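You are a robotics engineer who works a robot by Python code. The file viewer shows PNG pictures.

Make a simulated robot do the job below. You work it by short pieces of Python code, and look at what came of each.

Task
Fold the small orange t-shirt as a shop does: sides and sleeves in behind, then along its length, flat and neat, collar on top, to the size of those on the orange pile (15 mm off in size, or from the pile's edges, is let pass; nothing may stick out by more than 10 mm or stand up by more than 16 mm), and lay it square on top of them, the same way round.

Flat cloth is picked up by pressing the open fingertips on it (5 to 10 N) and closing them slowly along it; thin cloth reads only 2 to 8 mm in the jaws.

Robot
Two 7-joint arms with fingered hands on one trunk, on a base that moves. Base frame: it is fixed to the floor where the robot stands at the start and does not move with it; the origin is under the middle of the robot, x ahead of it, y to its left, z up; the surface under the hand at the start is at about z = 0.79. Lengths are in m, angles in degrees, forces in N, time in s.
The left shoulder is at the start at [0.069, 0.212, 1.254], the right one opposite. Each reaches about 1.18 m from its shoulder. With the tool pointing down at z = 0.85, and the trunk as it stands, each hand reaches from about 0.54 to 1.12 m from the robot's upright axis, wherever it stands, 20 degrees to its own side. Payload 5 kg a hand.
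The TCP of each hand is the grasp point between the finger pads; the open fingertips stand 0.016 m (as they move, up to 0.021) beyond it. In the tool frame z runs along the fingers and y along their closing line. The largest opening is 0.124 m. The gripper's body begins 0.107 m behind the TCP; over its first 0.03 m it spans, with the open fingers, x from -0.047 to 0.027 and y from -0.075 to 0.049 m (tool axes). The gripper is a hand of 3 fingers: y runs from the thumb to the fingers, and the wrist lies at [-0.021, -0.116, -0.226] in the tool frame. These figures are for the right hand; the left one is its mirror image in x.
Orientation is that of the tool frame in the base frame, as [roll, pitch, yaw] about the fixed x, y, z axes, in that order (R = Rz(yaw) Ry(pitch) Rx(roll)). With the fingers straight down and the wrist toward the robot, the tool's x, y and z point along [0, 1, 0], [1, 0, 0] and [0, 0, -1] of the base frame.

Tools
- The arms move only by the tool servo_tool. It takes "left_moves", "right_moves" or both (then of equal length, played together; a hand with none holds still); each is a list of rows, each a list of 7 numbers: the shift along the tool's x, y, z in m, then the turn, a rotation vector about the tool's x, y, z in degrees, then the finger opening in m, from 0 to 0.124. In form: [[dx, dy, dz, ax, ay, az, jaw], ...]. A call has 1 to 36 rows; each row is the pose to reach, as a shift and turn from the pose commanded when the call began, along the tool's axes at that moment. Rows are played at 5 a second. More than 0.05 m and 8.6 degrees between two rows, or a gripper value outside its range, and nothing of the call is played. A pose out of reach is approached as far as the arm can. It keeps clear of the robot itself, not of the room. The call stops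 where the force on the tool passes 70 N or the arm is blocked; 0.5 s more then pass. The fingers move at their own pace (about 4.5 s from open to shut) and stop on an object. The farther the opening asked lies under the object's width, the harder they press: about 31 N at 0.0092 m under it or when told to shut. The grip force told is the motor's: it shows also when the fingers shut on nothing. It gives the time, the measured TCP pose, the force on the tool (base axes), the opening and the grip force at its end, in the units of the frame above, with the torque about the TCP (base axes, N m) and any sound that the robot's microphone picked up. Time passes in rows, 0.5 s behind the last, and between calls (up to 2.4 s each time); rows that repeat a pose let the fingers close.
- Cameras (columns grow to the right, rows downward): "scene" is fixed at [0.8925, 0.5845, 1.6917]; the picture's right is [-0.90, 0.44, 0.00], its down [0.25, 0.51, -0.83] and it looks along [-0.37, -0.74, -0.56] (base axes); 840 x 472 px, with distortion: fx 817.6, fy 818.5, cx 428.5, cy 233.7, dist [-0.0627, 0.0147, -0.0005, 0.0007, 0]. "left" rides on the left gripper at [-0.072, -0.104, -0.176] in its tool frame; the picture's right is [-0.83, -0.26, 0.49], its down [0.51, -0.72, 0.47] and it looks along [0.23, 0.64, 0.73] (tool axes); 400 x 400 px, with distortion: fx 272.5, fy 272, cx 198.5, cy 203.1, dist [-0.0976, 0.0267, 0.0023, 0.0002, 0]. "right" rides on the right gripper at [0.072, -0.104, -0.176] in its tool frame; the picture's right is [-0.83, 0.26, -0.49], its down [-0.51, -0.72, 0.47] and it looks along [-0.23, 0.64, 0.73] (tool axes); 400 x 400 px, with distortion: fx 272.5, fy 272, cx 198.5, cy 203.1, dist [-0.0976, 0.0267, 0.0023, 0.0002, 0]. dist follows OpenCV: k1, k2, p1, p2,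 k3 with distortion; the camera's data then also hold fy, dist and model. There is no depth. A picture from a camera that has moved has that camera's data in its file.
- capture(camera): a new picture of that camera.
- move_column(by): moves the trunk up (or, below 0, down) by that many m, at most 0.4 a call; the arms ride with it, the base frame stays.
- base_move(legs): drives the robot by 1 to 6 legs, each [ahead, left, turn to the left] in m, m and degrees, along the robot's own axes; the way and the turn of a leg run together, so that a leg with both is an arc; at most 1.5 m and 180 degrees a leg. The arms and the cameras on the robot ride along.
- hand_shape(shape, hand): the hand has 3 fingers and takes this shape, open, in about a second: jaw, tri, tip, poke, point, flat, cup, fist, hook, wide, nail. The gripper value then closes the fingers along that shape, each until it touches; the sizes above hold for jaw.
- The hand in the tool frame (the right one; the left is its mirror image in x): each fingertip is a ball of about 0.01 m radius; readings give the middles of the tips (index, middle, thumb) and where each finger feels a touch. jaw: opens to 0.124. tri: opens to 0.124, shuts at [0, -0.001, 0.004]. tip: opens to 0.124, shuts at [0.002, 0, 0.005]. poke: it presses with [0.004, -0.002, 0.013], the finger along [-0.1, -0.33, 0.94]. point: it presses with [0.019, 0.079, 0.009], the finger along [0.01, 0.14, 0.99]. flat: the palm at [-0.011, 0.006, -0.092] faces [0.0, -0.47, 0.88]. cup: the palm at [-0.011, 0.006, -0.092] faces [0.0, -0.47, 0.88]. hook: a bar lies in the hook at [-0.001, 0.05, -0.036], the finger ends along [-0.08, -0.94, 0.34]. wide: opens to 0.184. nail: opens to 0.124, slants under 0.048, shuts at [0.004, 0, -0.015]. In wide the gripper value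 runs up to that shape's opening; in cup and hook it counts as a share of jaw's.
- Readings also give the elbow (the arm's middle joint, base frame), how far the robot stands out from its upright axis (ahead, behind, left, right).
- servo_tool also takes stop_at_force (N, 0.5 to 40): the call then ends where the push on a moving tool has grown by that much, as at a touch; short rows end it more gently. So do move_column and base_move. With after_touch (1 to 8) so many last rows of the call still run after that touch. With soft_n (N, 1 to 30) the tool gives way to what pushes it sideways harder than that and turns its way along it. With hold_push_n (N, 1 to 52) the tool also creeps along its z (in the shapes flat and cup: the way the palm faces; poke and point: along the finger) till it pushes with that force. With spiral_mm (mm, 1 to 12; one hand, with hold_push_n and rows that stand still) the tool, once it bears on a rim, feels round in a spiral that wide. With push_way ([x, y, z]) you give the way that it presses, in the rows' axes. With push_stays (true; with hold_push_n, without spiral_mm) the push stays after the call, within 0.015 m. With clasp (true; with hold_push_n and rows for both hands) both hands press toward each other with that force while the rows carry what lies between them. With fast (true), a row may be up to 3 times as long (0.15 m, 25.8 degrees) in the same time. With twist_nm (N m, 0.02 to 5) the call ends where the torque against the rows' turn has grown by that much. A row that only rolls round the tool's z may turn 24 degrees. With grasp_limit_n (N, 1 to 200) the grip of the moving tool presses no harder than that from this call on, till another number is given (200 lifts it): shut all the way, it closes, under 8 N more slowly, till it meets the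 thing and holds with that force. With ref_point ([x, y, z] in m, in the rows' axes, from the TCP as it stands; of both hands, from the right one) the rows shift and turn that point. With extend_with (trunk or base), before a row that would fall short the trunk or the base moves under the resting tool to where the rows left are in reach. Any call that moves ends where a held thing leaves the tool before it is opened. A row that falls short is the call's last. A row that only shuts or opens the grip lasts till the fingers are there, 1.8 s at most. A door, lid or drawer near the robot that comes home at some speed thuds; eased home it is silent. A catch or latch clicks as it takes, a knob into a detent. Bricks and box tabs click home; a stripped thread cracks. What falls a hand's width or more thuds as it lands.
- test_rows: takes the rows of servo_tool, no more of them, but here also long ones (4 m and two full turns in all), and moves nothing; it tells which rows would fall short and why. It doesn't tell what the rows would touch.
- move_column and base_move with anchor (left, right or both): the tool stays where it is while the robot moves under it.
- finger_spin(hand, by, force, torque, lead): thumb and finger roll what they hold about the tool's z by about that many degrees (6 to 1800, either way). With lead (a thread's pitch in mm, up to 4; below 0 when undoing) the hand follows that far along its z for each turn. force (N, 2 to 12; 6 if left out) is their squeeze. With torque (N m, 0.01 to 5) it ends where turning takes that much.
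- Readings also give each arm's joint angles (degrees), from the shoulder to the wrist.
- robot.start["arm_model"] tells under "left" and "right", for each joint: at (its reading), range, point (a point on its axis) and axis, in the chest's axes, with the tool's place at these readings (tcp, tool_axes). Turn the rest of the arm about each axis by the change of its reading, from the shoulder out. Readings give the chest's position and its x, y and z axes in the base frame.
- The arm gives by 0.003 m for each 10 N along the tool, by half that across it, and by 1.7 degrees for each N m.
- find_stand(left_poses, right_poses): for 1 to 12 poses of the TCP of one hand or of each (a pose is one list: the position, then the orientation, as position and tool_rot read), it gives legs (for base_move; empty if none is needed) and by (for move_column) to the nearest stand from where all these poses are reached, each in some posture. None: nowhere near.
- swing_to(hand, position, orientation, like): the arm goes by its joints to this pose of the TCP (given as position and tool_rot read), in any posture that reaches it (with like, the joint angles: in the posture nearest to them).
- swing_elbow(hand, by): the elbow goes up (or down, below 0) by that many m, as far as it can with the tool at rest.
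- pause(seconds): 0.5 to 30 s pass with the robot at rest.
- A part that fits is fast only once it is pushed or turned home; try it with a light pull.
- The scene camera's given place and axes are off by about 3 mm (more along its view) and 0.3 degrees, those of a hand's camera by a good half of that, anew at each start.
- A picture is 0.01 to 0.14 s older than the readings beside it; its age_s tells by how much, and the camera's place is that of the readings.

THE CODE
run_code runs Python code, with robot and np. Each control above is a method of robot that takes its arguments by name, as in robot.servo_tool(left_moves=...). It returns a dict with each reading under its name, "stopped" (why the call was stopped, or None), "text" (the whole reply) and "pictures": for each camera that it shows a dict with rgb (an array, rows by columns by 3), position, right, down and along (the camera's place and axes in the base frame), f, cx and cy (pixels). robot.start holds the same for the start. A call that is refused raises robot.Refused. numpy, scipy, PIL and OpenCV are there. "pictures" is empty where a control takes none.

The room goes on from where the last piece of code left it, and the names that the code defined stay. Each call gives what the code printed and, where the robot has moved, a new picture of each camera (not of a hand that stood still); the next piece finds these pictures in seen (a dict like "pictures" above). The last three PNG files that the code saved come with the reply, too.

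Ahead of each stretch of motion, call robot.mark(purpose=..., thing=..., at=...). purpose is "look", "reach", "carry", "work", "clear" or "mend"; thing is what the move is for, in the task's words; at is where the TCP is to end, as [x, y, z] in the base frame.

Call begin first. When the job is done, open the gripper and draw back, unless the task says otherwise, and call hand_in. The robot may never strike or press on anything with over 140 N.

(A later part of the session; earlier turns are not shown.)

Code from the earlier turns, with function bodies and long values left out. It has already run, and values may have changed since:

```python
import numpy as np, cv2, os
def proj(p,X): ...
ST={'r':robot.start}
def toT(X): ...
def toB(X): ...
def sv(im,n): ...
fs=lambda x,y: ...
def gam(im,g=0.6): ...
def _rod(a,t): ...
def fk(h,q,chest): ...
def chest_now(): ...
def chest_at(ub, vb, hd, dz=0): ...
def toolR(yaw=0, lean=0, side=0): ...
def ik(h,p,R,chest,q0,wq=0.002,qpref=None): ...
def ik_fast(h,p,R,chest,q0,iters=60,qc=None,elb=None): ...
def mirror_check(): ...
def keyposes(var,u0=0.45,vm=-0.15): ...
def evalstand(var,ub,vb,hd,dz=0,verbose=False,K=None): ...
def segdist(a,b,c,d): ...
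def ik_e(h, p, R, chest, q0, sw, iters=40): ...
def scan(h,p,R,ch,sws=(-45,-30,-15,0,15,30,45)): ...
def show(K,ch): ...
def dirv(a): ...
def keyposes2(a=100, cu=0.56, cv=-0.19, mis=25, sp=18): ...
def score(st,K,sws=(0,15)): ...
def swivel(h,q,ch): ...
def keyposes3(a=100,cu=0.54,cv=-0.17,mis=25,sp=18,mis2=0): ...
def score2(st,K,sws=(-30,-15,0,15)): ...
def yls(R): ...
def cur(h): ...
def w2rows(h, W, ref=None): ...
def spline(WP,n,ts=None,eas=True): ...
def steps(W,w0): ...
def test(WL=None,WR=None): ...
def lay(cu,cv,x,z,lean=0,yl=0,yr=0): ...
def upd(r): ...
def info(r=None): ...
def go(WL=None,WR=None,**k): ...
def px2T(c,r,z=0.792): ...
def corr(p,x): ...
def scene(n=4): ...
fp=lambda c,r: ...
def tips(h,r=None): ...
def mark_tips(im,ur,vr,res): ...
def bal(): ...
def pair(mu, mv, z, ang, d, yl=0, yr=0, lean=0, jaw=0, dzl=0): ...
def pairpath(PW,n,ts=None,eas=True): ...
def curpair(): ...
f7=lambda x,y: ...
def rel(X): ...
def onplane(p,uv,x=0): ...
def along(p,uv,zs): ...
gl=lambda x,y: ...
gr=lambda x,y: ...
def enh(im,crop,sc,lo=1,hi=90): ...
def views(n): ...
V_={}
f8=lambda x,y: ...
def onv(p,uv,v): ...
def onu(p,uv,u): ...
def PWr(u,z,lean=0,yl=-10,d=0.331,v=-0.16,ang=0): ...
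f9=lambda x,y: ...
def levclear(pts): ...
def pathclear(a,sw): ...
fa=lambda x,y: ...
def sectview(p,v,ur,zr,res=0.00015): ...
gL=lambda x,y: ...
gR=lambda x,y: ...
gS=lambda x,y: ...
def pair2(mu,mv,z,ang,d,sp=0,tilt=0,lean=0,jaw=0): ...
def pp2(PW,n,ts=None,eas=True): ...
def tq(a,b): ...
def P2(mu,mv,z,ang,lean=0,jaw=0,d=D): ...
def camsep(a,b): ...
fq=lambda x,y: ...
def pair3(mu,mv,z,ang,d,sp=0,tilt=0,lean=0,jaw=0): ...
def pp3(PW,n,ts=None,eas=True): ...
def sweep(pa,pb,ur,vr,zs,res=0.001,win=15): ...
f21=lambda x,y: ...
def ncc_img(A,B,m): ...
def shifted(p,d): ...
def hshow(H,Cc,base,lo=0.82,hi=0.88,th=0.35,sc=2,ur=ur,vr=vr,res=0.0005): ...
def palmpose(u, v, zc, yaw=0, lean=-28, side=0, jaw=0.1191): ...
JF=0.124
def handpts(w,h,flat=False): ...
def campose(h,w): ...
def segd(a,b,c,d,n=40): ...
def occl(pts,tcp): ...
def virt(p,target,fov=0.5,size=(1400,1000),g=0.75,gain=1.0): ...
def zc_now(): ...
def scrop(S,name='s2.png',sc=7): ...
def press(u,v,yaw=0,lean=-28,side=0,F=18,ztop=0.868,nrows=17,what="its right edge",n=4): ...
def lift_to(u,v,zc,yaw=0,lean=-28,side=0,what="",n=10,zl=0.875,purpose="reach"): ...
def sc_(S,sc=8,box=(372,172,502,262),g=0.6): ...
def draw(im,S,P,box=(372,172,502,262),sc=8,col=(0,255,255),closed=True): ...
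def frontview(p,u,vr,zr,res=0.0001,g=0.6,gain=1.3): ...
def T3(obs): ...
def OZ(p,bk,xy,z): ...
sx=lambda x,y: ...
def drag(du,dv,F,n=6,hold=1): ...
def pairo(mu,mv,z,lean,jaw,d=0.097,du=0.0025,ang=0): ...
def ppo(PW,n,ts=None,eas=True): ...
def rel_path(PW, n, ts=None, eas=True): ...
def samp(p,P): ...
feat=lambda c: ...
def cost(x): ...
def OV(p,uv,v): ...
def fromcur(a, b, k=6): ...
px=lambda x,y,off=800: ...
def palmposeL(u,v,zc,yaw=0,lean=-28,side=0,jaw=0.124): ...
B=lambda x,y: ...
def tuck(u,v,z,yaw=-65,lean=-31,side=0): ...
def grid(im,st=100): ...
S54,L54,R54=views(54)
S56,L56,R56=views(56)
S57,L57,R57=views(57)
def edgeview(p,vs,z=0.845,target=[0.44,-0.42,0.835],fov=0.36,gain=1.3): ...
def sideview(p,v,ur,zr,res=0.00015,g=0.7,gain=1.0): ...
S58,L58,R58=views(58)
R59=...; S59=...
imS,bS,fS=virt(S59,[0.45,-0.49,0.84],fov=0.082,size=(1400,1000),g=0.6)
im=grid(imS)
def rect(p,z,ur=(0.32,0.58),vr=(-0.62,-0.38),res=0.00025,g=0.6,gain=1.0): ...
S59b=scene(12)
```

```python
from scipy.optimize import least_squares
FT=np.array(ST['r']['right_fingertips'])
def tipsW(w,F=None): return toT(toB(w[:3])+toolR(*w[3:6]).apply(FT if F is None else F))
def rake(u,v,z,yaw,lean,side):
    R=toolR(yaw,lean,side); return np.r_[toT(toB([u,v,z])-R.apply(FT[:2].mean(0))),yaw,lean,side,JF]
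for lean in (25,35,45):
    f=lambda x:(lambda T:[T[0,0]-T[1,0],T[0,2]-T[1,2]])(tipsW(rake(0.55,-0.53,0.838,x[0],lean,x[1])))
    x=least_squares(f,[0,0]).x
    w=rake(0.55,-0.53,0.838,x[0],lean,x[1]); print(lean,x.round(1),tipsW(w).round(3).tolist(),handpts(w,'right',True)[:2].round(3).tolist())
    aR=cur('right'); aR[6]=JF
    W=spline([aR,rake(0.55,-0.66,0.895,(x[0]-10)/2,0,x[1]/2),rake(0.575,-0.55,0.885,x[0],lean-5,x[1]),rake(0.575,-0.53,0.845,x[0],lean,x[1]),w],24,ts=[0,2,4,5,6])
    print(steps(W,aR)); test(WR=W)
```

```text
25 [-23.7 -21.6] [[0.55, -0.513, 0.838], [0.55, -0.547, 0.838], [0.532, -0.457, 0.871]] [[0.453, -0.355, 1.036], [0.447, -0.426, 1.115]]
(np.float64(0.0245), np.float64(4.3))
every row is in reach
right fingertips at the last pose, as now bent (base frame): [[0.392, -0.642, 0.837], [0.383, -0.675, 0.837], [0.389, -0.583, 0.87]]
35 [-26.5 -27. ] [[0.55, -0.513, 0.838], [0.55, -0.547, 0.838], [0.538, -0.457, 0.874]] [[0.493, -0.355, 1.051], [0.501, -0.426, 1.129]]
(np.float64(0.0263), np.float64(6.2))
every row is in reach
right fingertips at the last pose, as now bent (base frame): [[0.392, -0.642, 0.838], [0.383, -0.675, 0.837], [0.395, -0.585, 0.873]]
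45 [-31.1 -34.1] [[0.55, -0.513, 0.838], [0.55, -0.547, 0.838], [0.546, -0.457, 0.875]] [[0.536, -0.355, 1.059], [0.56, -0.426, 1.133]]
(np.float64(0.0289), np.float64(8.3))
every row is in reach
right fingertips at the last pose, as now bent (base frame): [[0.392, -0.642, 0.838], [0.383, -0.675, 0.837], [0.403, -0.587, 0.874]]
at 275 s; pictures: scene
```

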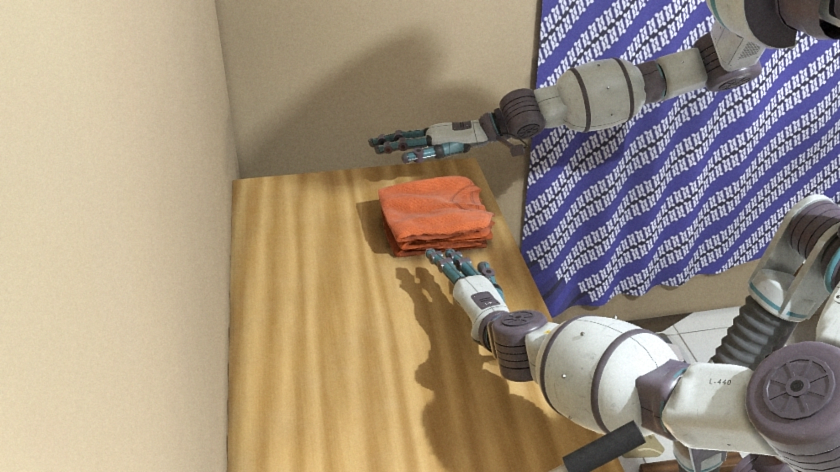

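```python
lean=36
f=lambda x:(lambda T:[T[0,0]-T[1,0]+0.0035,T[0,2]-T[1,2]-0.007])(tipsW(rake(0.55,-0.53,0.838,x[0],lean,x[1])))
x=least_squares(f,[0,0]).x; print(x)
RK=lambda u,v,z: rake(u,v,z,x[0],lean,x[1])
print(tipsW(RK(0.551,-0.53,0.838)).round(3).tolist(),handpts(RK(0.575,-0.53,0.84),'right',True)[:2].round(3).tolist())
W=spline([aR,rake(0.55,-0.67,0.885,(x[0]-10)/2,-5,x[1]/3),rake(0.58,-0.56,0.878,x[0],lean-8,x[1]*0.9),RK(0.581,-0.533,0.856),RK(0.577,-0.53,0.841)],17,ts=[0,2,4,5,5.8])
print(steps(W,aR)); t=test(WR=W)
print(np.array([tipsW(w).min(0)[2] for w in W]).round(3), np.array([tipsW(w)[2] for w in W]).round(3).tolist())
```

```text
[-12.24802927 -12.04873349]
[[0.549, -0.513, 0.841], [0.553, -0.547, 0.835], [0.531, -0.467, 0.887]] [[0.491, -0.408, 1.08], [0.504, -0.493, 1.143]]
(np.float64(0.0341), np.float64(8.2))
every row is in reach
right fingertips at the last pose, as now bent (base frame): [[0.416, -0.649, 0.844], [0.411, -0.682, 0.837], [0.41, -0.6, 0.889]]
[0.877 0.879 0.881 0.882 0.883 0.884 0.884 0.885 0.885 0.882 0.876 0.866
 0.857 0.852 0.848 0.842 0.838] [[0.48, -0.645, 0.88], [0.482, -0.642, 0.885], [0.485, -0.638, 0.89], [0.49, -0.631, 0.895], [0.495, -0.622, 0.901], [0.501, -0.611, 0.906], [0.509, -0.596, 0.912], [0.521, -0.573, 0.918], [0.534, -0.545, 0.924], [0.546, -0.519, 0.927], [0.553, -0.498, 0.924], [0.557, -0.485, 0.916], [0.56, -0.474, 0.909], [0.561, -0.47, 0.905], [0.56, -0.468, 0.9], [0.558, -0.468, 0.895], [0.557, -0.467, 0.89]]
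at 275 s; pictures: scene
```

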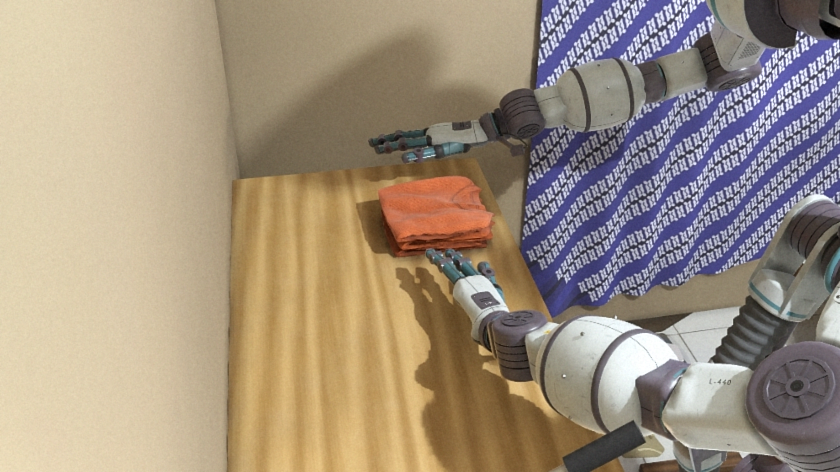

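```python
robot.mark(purpose="reach", thing="orange t-shirt: its far fold", at=toB(W[-1][:3]).tolist())
go(WR=W)
S60,L60,R60=views(60); print(toT(tips('right')).round(4), toT(R60['position']))
sv(np.hstack([rect(R60,0.843,res=0.0003,ur=(0.32,0.60),g=0.7,gain=1.3),rect(R60,0.82,res=0.0003,ur=(0.32,0.60),g=0.7,gain=1.3)]),'r.png')
```

```text
clock: 279.5
left_force: [-0.7, -0.7, 0.1]
left_ft_torque: [0.1, -0.07, 0.1]
left_opening: 0.1191
left_gripper_force: 0.0
left_fingertips: [[-0.0162, 0.1187, -0.0301], [0.0152, 0.1305, -0.0244], [-0.051, 0.0694, -0.0575]]
left_joint angles: [71.0, 22.8, -100.5, 89.8, -38.5, 9.3, 90.8]
right_force: [0.1, 0.1, 0.6]
right_ft_torque: [0.01, 0.0, 0.0]
right_opening: 0.0
right_gripper_force: 0.0
right_fingertips: [[0.0163, 0.1182, -0.03], [-0.0155, 0.1309, -0.0238], [0.0519, 0.0688, -0.0584]]
right_joint angles: [27.4, 65.9, -19.9, 107.3, 58.0, -97.3, 40.3]
stops so far: 1
left pose [0.446, -0.2424, 0.7679, -74.9202, -30.9998, 0.2333, 0.1191] elbow [0.211 0.323 1.082] swivel -6
right pose [0.4624, -0.5106, 0.8924, -12.3324, 35.994, -12.0197, 0.0] elbow [ 0.127 -0.725  1.148] swivel -15
[[ 0.5755 -0.5126  0.8439]
 [ 0.5789 -0.5465  0.8369]
 [ 0.5568 -0.4668  0.8894]] [ 0.49262967 -0.40711935  1.0811    ]
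at 280 s; pictures: scene, right, h.png, r.png
```

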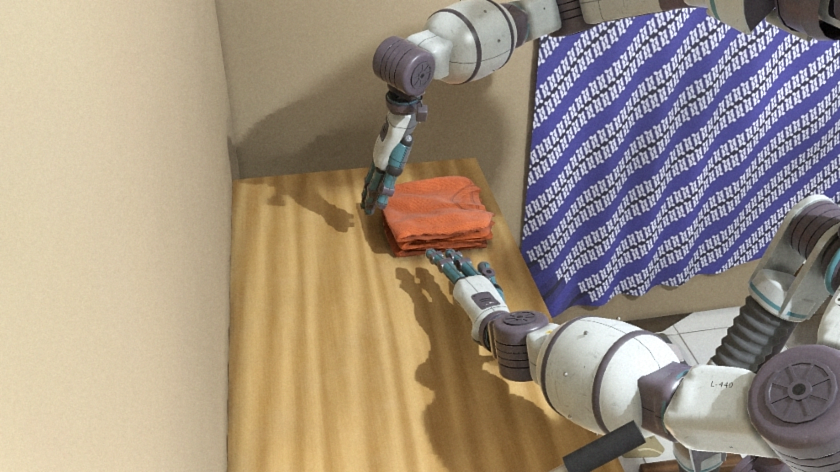

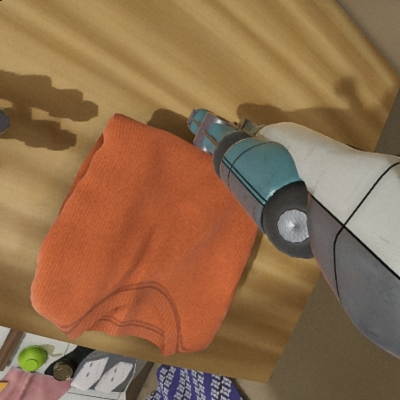

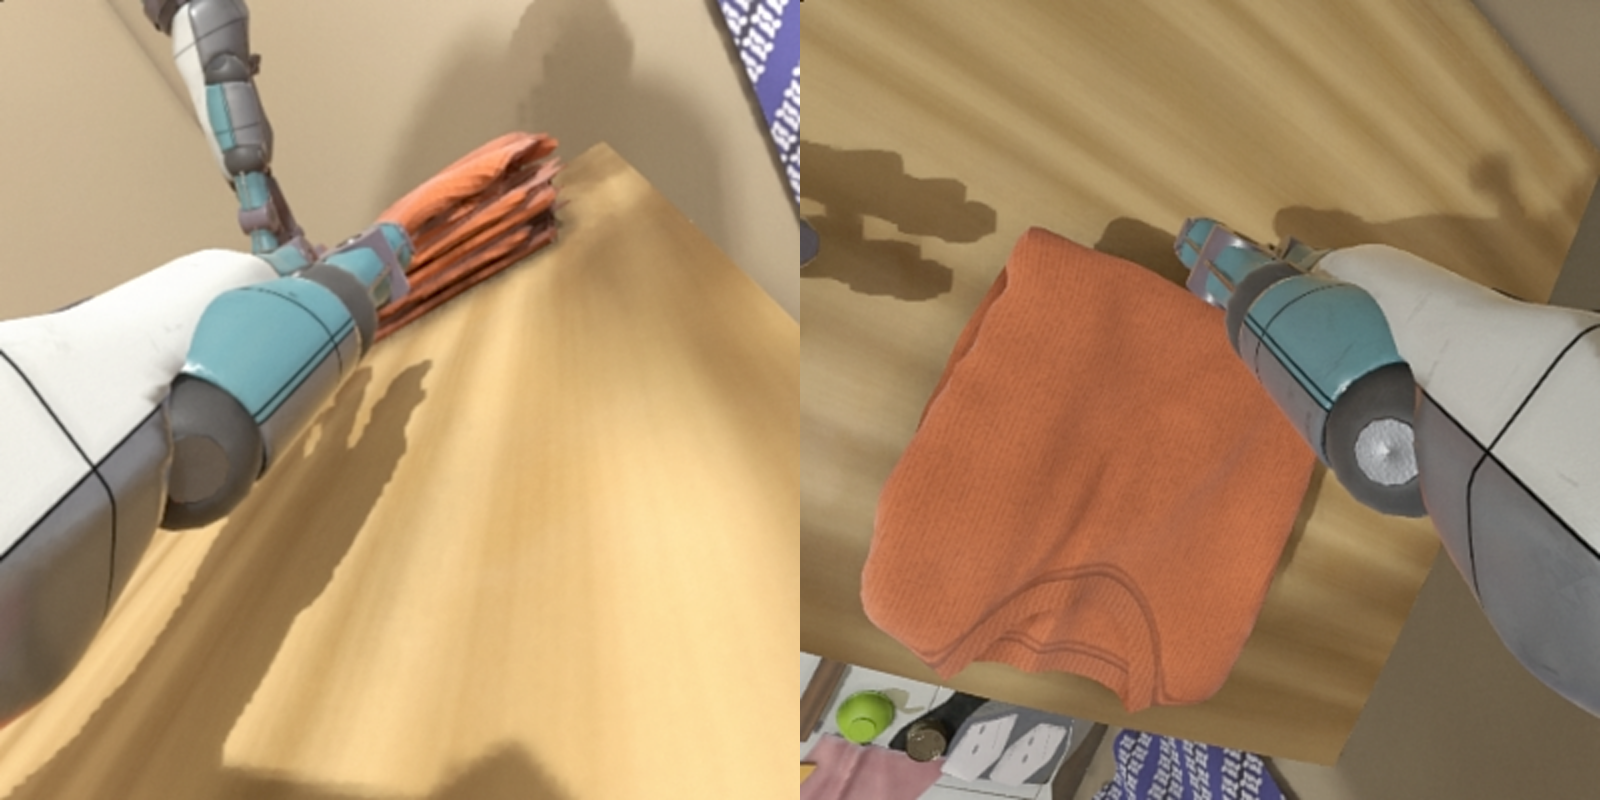

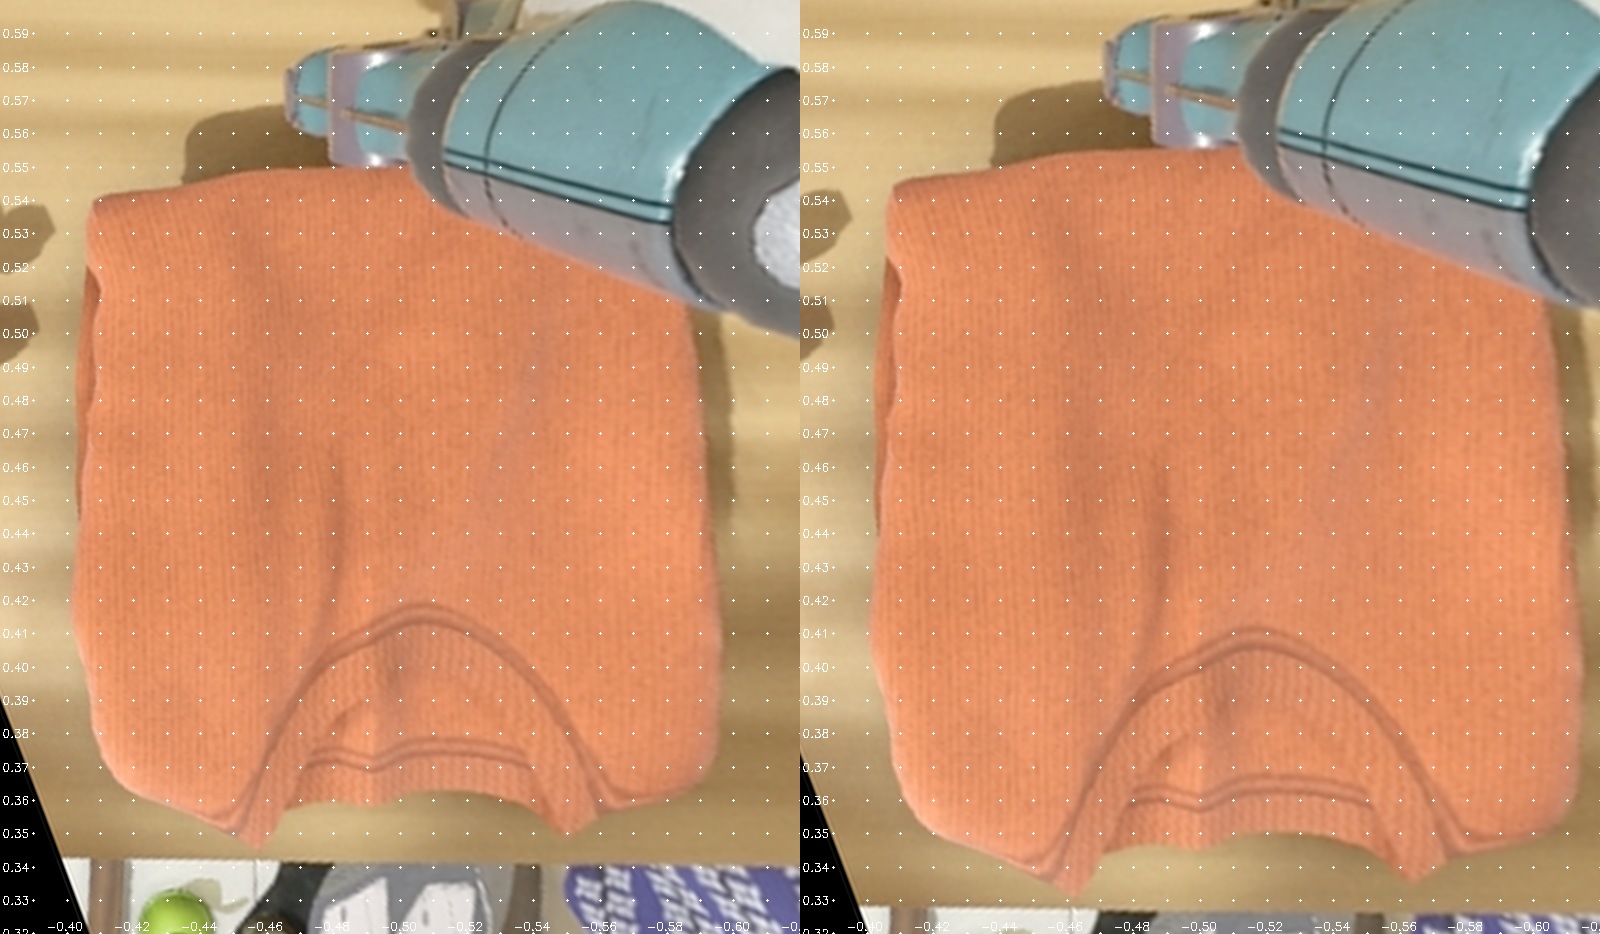

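```python
aR=cur('right'); aR[6]=JF
W=spline([aR,RK(0.562,-0.53,0.8405),RK(0.549,-0.53,0.839)],7)
robot.mark(purpose="work", thing="orange t-shirt: draw the far fold in to the pile's edge", at=toB(W[-1][:3]).tolist())
go(WR=W,stop_at_force=3)
S61,L61,R61=views(61); print(toT(tips('right')).round(4))
sv(np.hstack([rect(R60,0.843,res=0.0003,ur=(0.32,0.60),g=0.7,gain=1.3),rect(R61,0.843,res=0.0003,ur=(0.32,0.60),g=0.7,gain=1.3)]),'r.png')
sv(np.vstack([sc_(S60,6,(360,165,520,265),0.6),sc_(S61,6,(360,165,520,265),0.6)]),'s.png')
sv(np.vstack([sideview(L60,-0.42,(0.32,0.48),(0.79,0.88)),sideview(L61,-0.42,(0.32,0.48),(0.79,0.88))]),'l.png')
```

```text
clock: 281.2
left_force: [-0.7, -0.7, 0.1]
left_ft_torque: [0.09, -0.06, 0.1]
left_opening: 0.1191
left_gripper_force: 0.1
left_fingertips: [[-0.0162, 0.1187, -0.0301], [0.0152, 0.1305, -0.0244], [-0.051, 0.0694, -0.0575]]
left_joint angles: [70.9, 22.8, -100.5, 89.8, -38.5, 9.4, 90.8]
right_force: [0.2, -0.1, 0.3]
right_ft_torque: [0.03, -0.01, 0.0]
right_opening: 0.0
right_gripper_force: 0.1
right_fingertips: [[0.0163, 0.1182, -0.03], [-0.0155, 0.1309, -0.0238], [0.0519, 0.0688, -0.0584]]
right_joint angles: [22.0, 69.1, -17.7, 111.4, 59.5, -94.8, 42.9]
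stops so far: 1
left pose [0.4461, -0.2424, 0.7679, -74.9202, -30.9998, 0.2333, 0.1191] elbow [0.211 0.323 1.082] swivel -6
right pose [0.4342, -0.512, 0.8917, -12.4526, 35.786, -12.112, 0.0] elbow [ 0.109 -0.74   1.167] swivel -11
[[ 0.5474 -0.5142  0.8436]
 [ 0.5508 -0.5482  0.8367]
 [ 0.5286 -0.4683  0.889 ]]
at 281 s; pictures: scene, right, r.png, s.png, l.png
```

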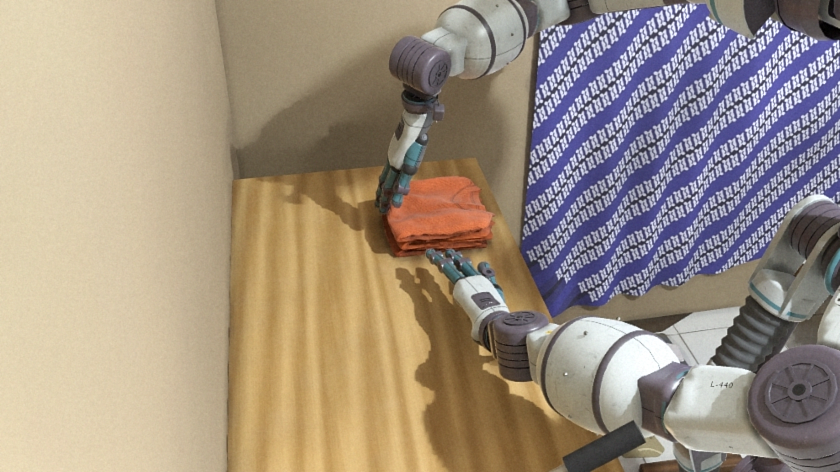

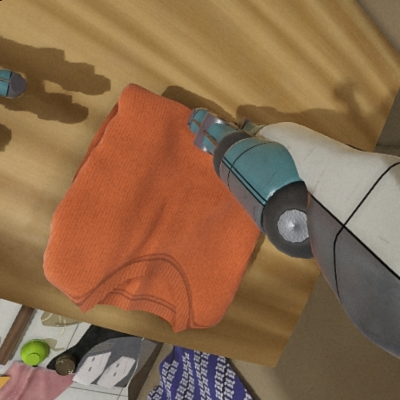

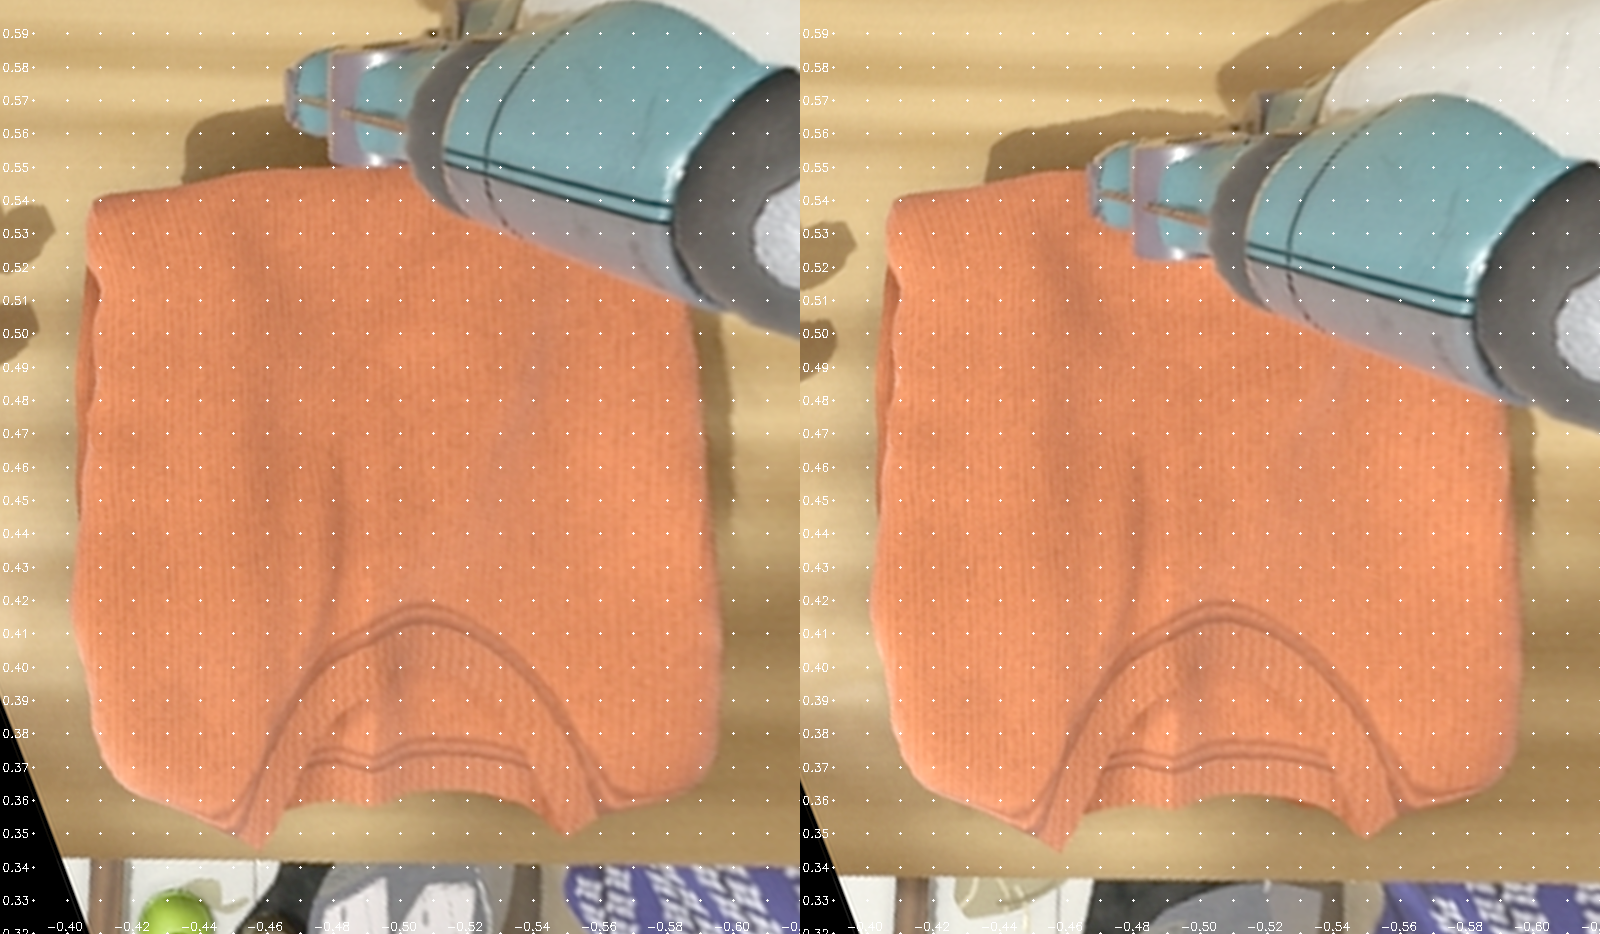

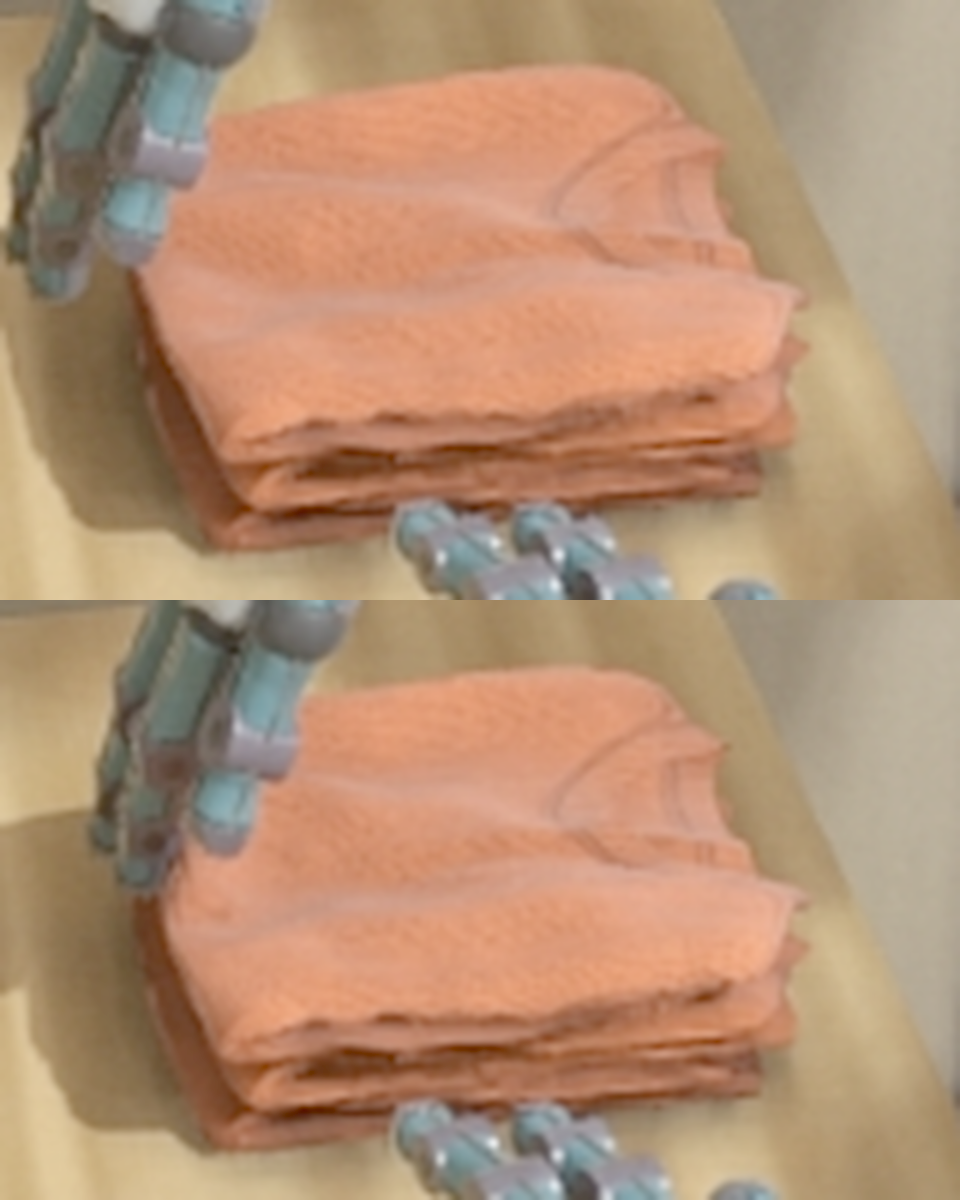

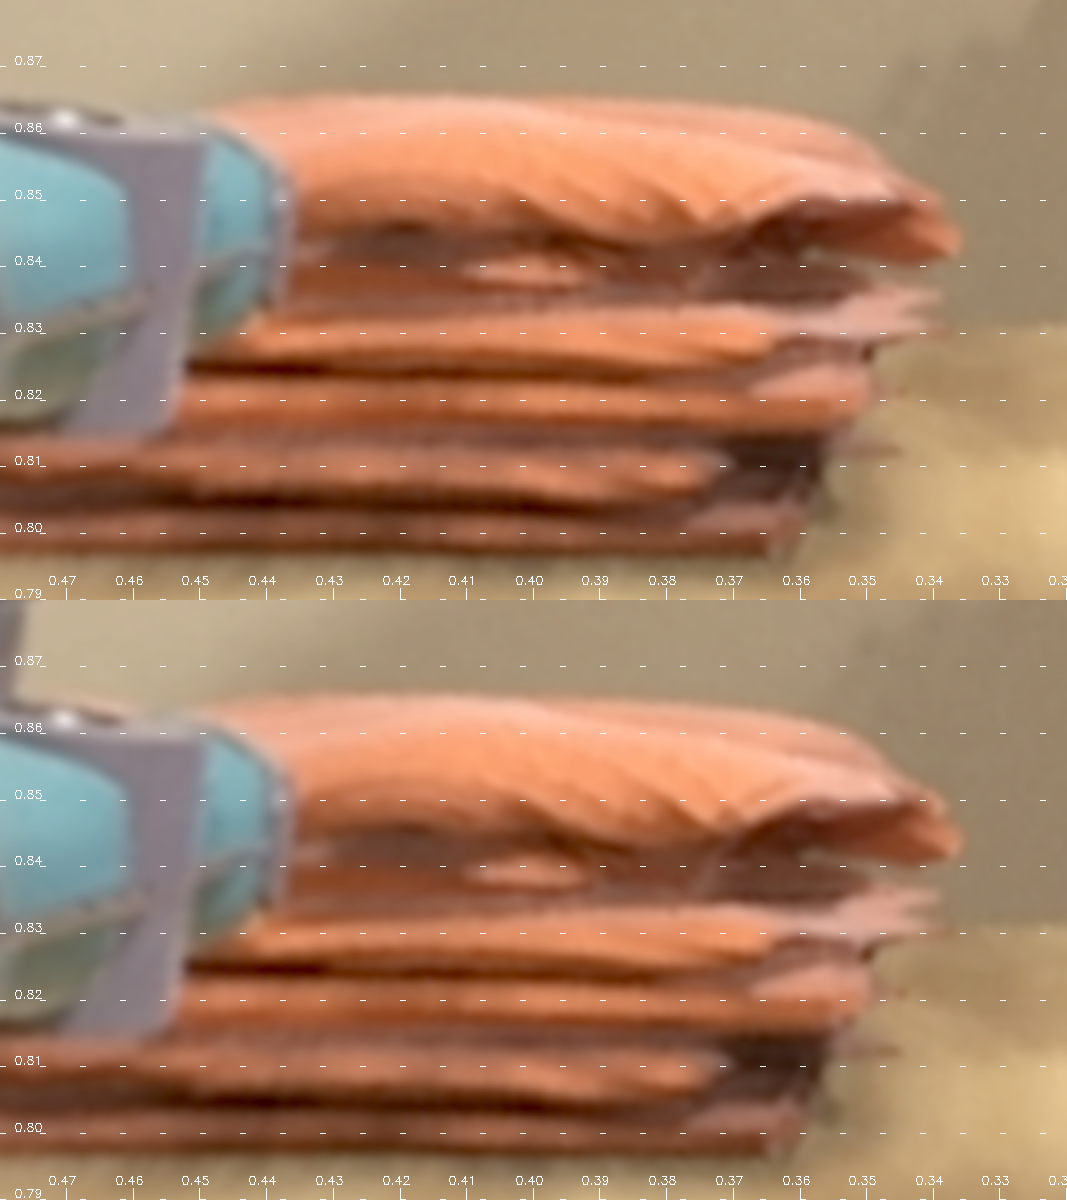

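```python
def up(p,box,sc=5,g=0.7,gain=1.4):
    im=cv2.resize(p['rgb'][box[1]:box[3],box[0]:box[2]],None,fx=sc,fy=sc,interpolation=cv2.INTER_LANCZOS4)
    im=gam(np.clip(im*gain,0,255),g)
    for x in range(int(np.ceil(box[0]/20))*20,box[2],20):
        X=int((x-box[0]+0.5)*sc); cv2.line(im,(X,0),(X,8),(255,255,255),1); cv2.putText(im,str(x),(X-12,20),0,0.4,(255,255,255),1)
    for y in range(int(np.ceil(box[1]/20))*20,box[3],20):
        Y=int((y-box[1]+0.5)*sc); cv2.line(im,(0,Y),(8,Y),(255,255,255),1); cv2.putText(im,str(y),(10,Y+4),0,0.4,(255,255,255),1)
    return im
sv(np.hstack([up(R56,(120,180,280,360)),up(R57,(90,180,250,360))]),'a.png')
sv(np.hstack([up(R58,(160,220,320,400)),up(R59,(0,120,160,300),gain=2.2)]),'b.png')
sv(np.hstack([up(R52,(120,180,280,360)),up(R54,(200,200,360,380),gain=1.8)]),'c.png')
```

```text
Traceback (most recent call last):
  File "code150", line 12, in <module>
    sv(np.hstack([up(R52,(120,180,280,360)),up(R54,(200,200,360,380),gain=1.8)]),'c.png')
                     ^^^
NameError: name 'R52' is not defined
at 281 s; pictures: a.png, b.png
```

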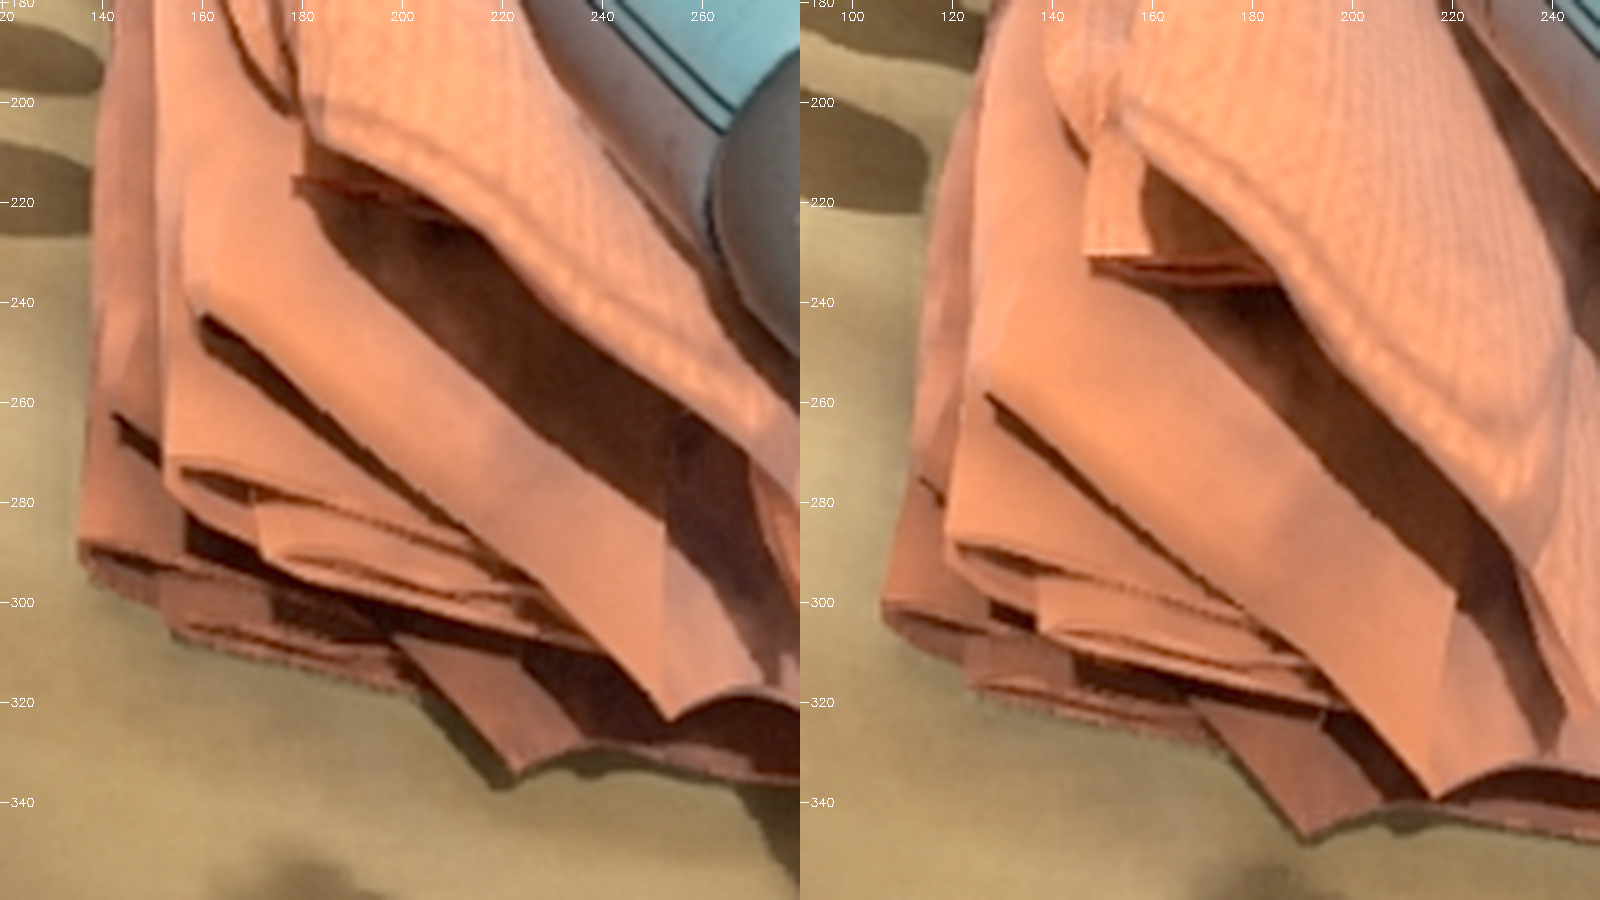

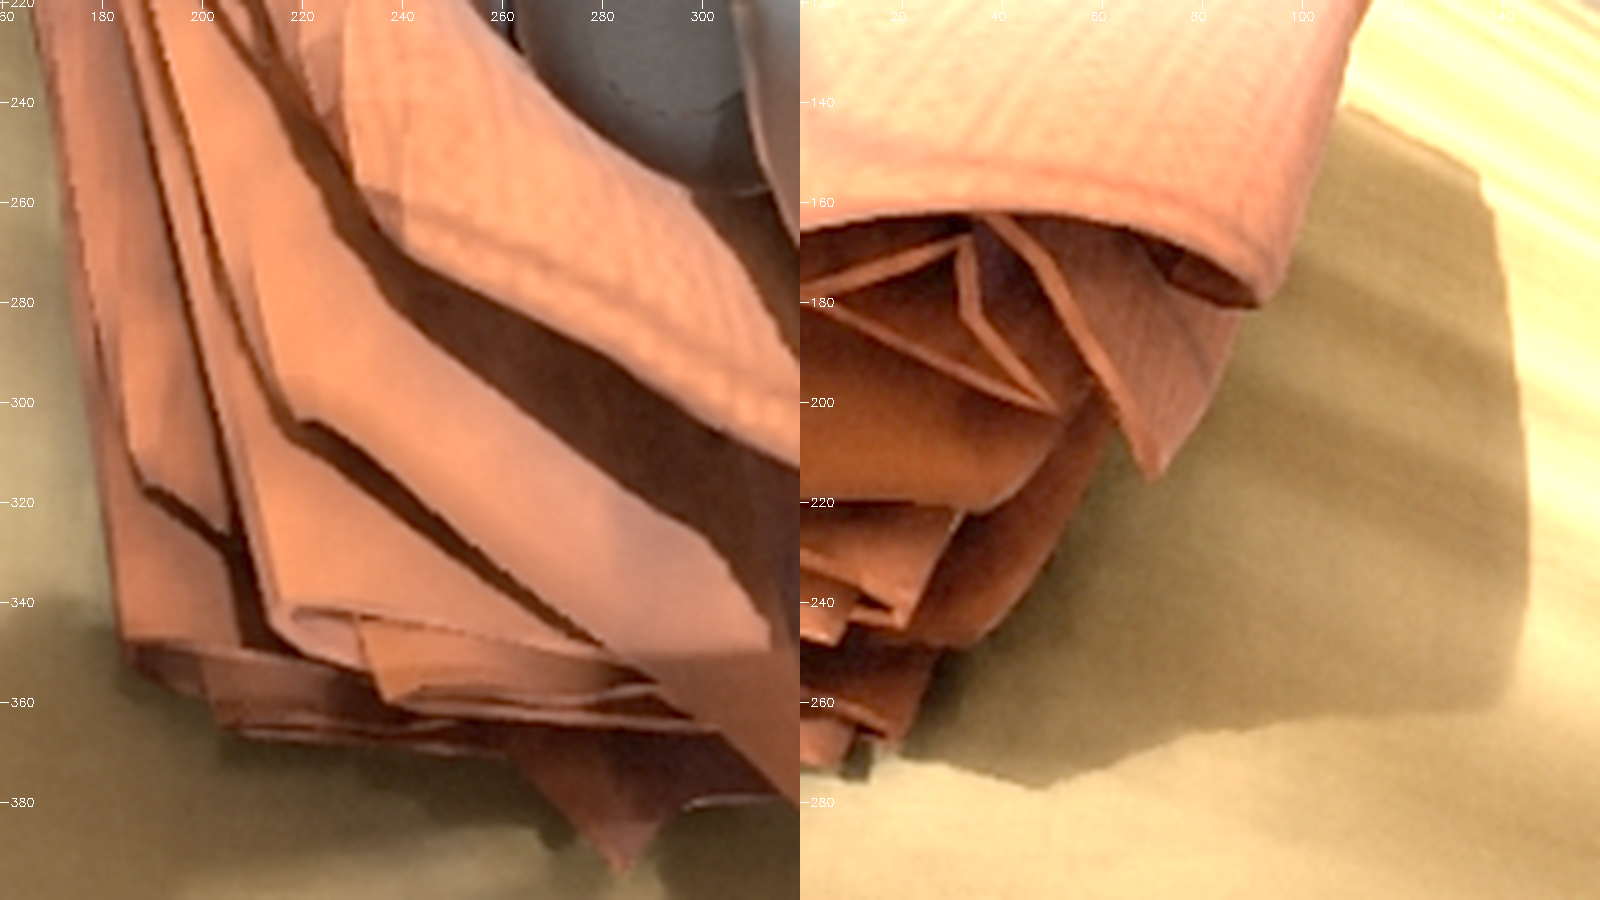

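```python
idn=lambda x,y: np.array([x,y],float)
F={'top shoulder L':[(R56,(160,242)),(R57,(127,258.5)),(R58,(219,303))],
   'top hem L':[(R56,(153,275)),(R57,(119,289)),(R58,(214,343))],
   'bot shoulder L':[(R56,(142,262.5)),(R57,(113,275)),(R58,(188,316))],
   'bot hem L':[(R56,(135.5,289)),(R57,(105.5,300.5)),(R58,(184,349))],
   'top collar tip L':[(R56,(254,323.5)),(R57,(216.5,339.5))],
   'bot collar tip L':[(R56,(222.5,334)),(R57,(191,347)),(R58,(284,393))],
   'my shoulder L':[(R56,(183,208))]}
for k,o in F.items():
    if len(o)>1: print(k,T3([(p,idn,xy) for p,xy in o]))
for nm,xy,z in [('top shoulder R',(45,214),0.825),('top shoulder R2',(57,196),0.826),('top hem R',(21,243),0.815),('top hem R2',(31,224),0.815),('bot shoulder R',(36,247),0.805),('bot R mid',(52,228),0.805),('bot R',(61,205),0.805),('bot hem R',(18,268),0.795),('my hem R',(70.5,215),0.828),('my shoulder R',(94,178),0.845),('my R',(108,128),0.84)]:
    print(nm,OZ(R59,idn,xy,z))
```

```text
top shoulder L (array([ 0.3681, -0.4143,  0.8233]), array([0.7, 0.4, 0.8]))
top hem L (array([ 0.3585, -0.4156,  0.8144]), array([0.4, 1.1, 0.8]))
bot shoulder L (array([ 0.3779, -0.417 ,  0.8023]), array([0.4, 0.3, 0.5]))
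bot hem L (array([ 0.3673, -0.4172,  0.7956]), array([0.5, 0.8, 0.5]))
top collar tip L (array([ 0.3403, -0.4556,  0.8226]), array([0.1, 0. ]))
bot collar tip L (array([ 0.3496, -0.4583,  0.8021]), array([0.8, 0.4, 1.1]))
top shoulder R [ 0.3751 -0.5816  0.825 ]
top shoulder R2 [ 0.3891 -0.582   0.826 ]
top hem R [ 0.3657 -0.5788  0.815 ]
top hem R2 [ 0.3782 -0.578   0.815 ]
bot shoulder R [ 0.3771 -0.5837  0.805 ]
bot R mid [ 0.3933 -0.5859  0.805 ]
bot R [ 0.4146 -0.5843  0.805 ]
bot hem R [ 0.3718 -0.5808  0.795 ]
my hem R [ 0.3771 -0.5907  0.828 ]
my shoulder R [ 0.3836 -0.5923  0.845 ]
my R [ 0.4716 -0.5872  0.84  ]
at 281 s; pictures: none, as the robot has not moved
```

```python
FTL=np.array(ST['r']['left_fingertips'])
def tuckR(u,v,z,yaw=30,lean=-31,side=0):   # right thumb tip
    R=toolR(yaw,lean,side); return np.r_[toT(toB([u,v,z])-R.apply(FT[2])),yaw,lean,side,JF]
for yaw,lean,side in [(30,-31,0),(30,-29,0),(35,-29,0),(30,-27,0)]:
    w=tuckR(0.412,-0.615,0.846,yaw,lean,side); print(yaw,lean,tipsW(w).round(3).tolist(),handpts(w,'right',True)[:4].round(3).tolist())
aL=cur('left'); aL[6]=JF; aR=cur('right'); aR[6]=JF
for yaw in (-68,-55):
  for sw in (-6,-20,-35):
    WL=spline([aL,tuck(0.475,-0.39,0.885,(yaw-75)/2,-26),tuck(0.46,-0.49,0.88,yaw,-21),tuck(0.459,-0.505,0.853,yaw,-20),tuck(0.459,-0.59,0.872,yaw,-20)],32)
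    print(yaw,sw,pathclear(WL,sw))
  test(WL=WL)
WR=spline([aR,RK(0.566,-0.535,0.846),rake(0.572,-0.58,0.885,-5,20,-8),rake(0.53,-0.65,0.885,15,-10,-3),tuckR(0.414,-0.635,0.855,29,-29),tuckR(0.412,-0.615,0.846,30,-29),tuckR(0.412,-0.565,0.844,30,-29)],30,ts=[0,1,3,5.5,8,9,10])
print(steps(WR,aR)); test(WR=WR)
```

```text
30 -31 [[0.479, -0.617, 0.847], [0.507, -0.638, 0.848], [0.412, -0.615, 0.846]] [[0.221, -0.702, 0.858], [0.237, -0.8, 0.894], [0.364, -0.703, 0.855], [0.318, -0.729, 0.846]]
30 -29 [[0.479, -0.617, 0.845], [0.507, -0.638, 0.846], [0.412, -0.615, 0.846]] [[0.222, -0.702, 0.865], [0.238, -0.8, 0.903], [0.364, -0.703, 0.858], [0.318, -0.729, 0.851]]
35 -29 [[0.479, -0.611, 0.845], [0.509, -0.629, 0.846], [0.412, -0.615, 0.846]] [[0.23, -0.718, 0.865], [0.255, -0.814, 0.903], [0.372, -0.706, 0.858], [0.328, -0.737, 0.851]]
30 -27 [[0.479, -0.617, 0.843], [0.507, -0.638, 0.843], [0.412, -0.615, 0.846]] [[0.222, -0.701, 0.872], [0.24, -0.799, 0.911], [0.365, -0.702, 0.861], [0.318, -0.729, 0.856]]
-68 -6 ([41, 43, 42, 42, 45, 51, 74, 103], -61)
-68 -20 ([77, 74, 65, 51, 55, 59, 73, 95], -40)
-68 -35 ([123, 125, 125, 109, 112, 114, 118, 130], -22)
every row is in reach
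left fingertips at the last pose, as now bent (base frame): [[0.25, -0.682, 0.874], [0.282, -0.692, 0.873], [0.209, -0.629, 0.884]]
-55 -6 ([45, 50, 40, 51, 56, 65, 94, 126], -84)
-55 -20 ([82, 83, 67, 55, 61, 68, 88, 114], -69)
-55 -35 ([127, 136, 133, 115, 120, 123, 131, 146], -52)
every row is in reach
left fingertips at the last pose, as now bent (base frame): [[0.249, -0.689, 0.874], [0.282, -0.691, 0.873], [0.197, -0.647, 0.884]]
(np.float64(0.0381), np.float64(18.3))
every row is in reach
right fingertips at the last pose, as now bent (base frame): [[0.309, -0.675, 0.842], [0.33, -0.701, 0.843], [0.245, -0.654, 0.843]]
at 281 s; pictures: scene
```

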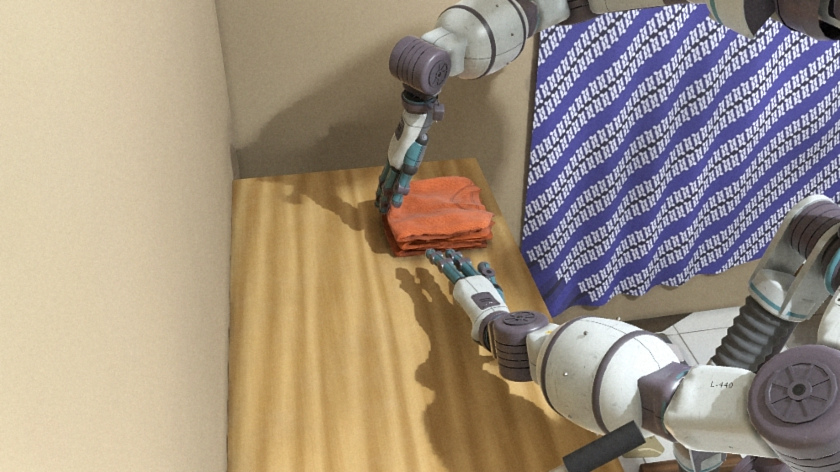

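```python
yaw=-68
keys=[tuck(0.475,-0.39,0.885,-72,-26),tuck(0.465,-0.45,0.885,yaw,-23),tuck(0.459,-0.505,0.853,yaw,-20),tuck(0.459,-0.55,0.86,yaw,-20),tuck(0.459,-0.59,0.872,yaw,-20)]
for sw in (-40,-25,-12,0,12,25):
    q=ST['r']['left_joint angles']; row=[]
    for w in keys:
        q,err,mg,pts=ik_e('left',toB(w[:3]),toolR(*w[3:6]),chest_now(),q,sw); row.append('%3d(m%3d j%d)'%(levclear(pts)*1000,mg.min(),mg.argmin()+1))
    print(sw,row,np.round(q).tolist())
print([j['range'] for j in robot.start['arm_model']['left']['joints']] if 'joints' in robot.start['arm_model']['left'] else robot.start['arm_model']['left'].keys())
```

```text
-40 ['143(m 20 j7)', '144(m -3 j7)', '138(m -9 j7)', '139(m-13 j7)', '148(m-16 j7)'] [57.0, -2.0, -85.0, 86.0, -146.0, 35.0, 189.0]
-25 [' 88(m  9 j7)', ' 76(m-21 j7)', ' 72(m-27 j7)', ' 83(m-31 j7)', '102(m-33 j7)'] [67.0, -2.0, -96.0, 86.0, -150.0, 30.0, 206.0]
-12 [' 52(m -6 j7)', ' 40(m-42 j7)', ' 44(m-46 j7)', ' 66(m-49 j7)', ' 94(m-51 j7)'] [75.0, -4.0, -105.0, 86.0, -156.0, 25.0, 223.0]
0 [' 43(m-47 j7)', ' 47(m-69 j7)', ' 59(m-69 j7)', ' 87(m-71 j7)', '118(m-71 j7)'] [82.0, -7.0, -114.0, 86.0, -166.0, 22.0, 243.0]
12 [' 63(m 27 j3)', ' 88(m 25 j3)', '104(m 22 j2)', '133(m 17 j2)', '164(m 12 j2)'] [89.0, -10.0, -122.0, 86.0, 2.0, -21.0, 86.0]
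25 ['105(m 16 j3)', '148(m 16 j3)', '167(m 15 j3)', '195(m 11 j2)', '224(m  7 j2)'] [97.0, -15.0, -130.0, 86.0, -12.0, -22.0, 111.0]
dict_keys(['at', 'range', 'point', 'axis', 'slides', 'tcp', 'tool_axes'])
at 281 s; pictures: none, as the robot has not moved
```

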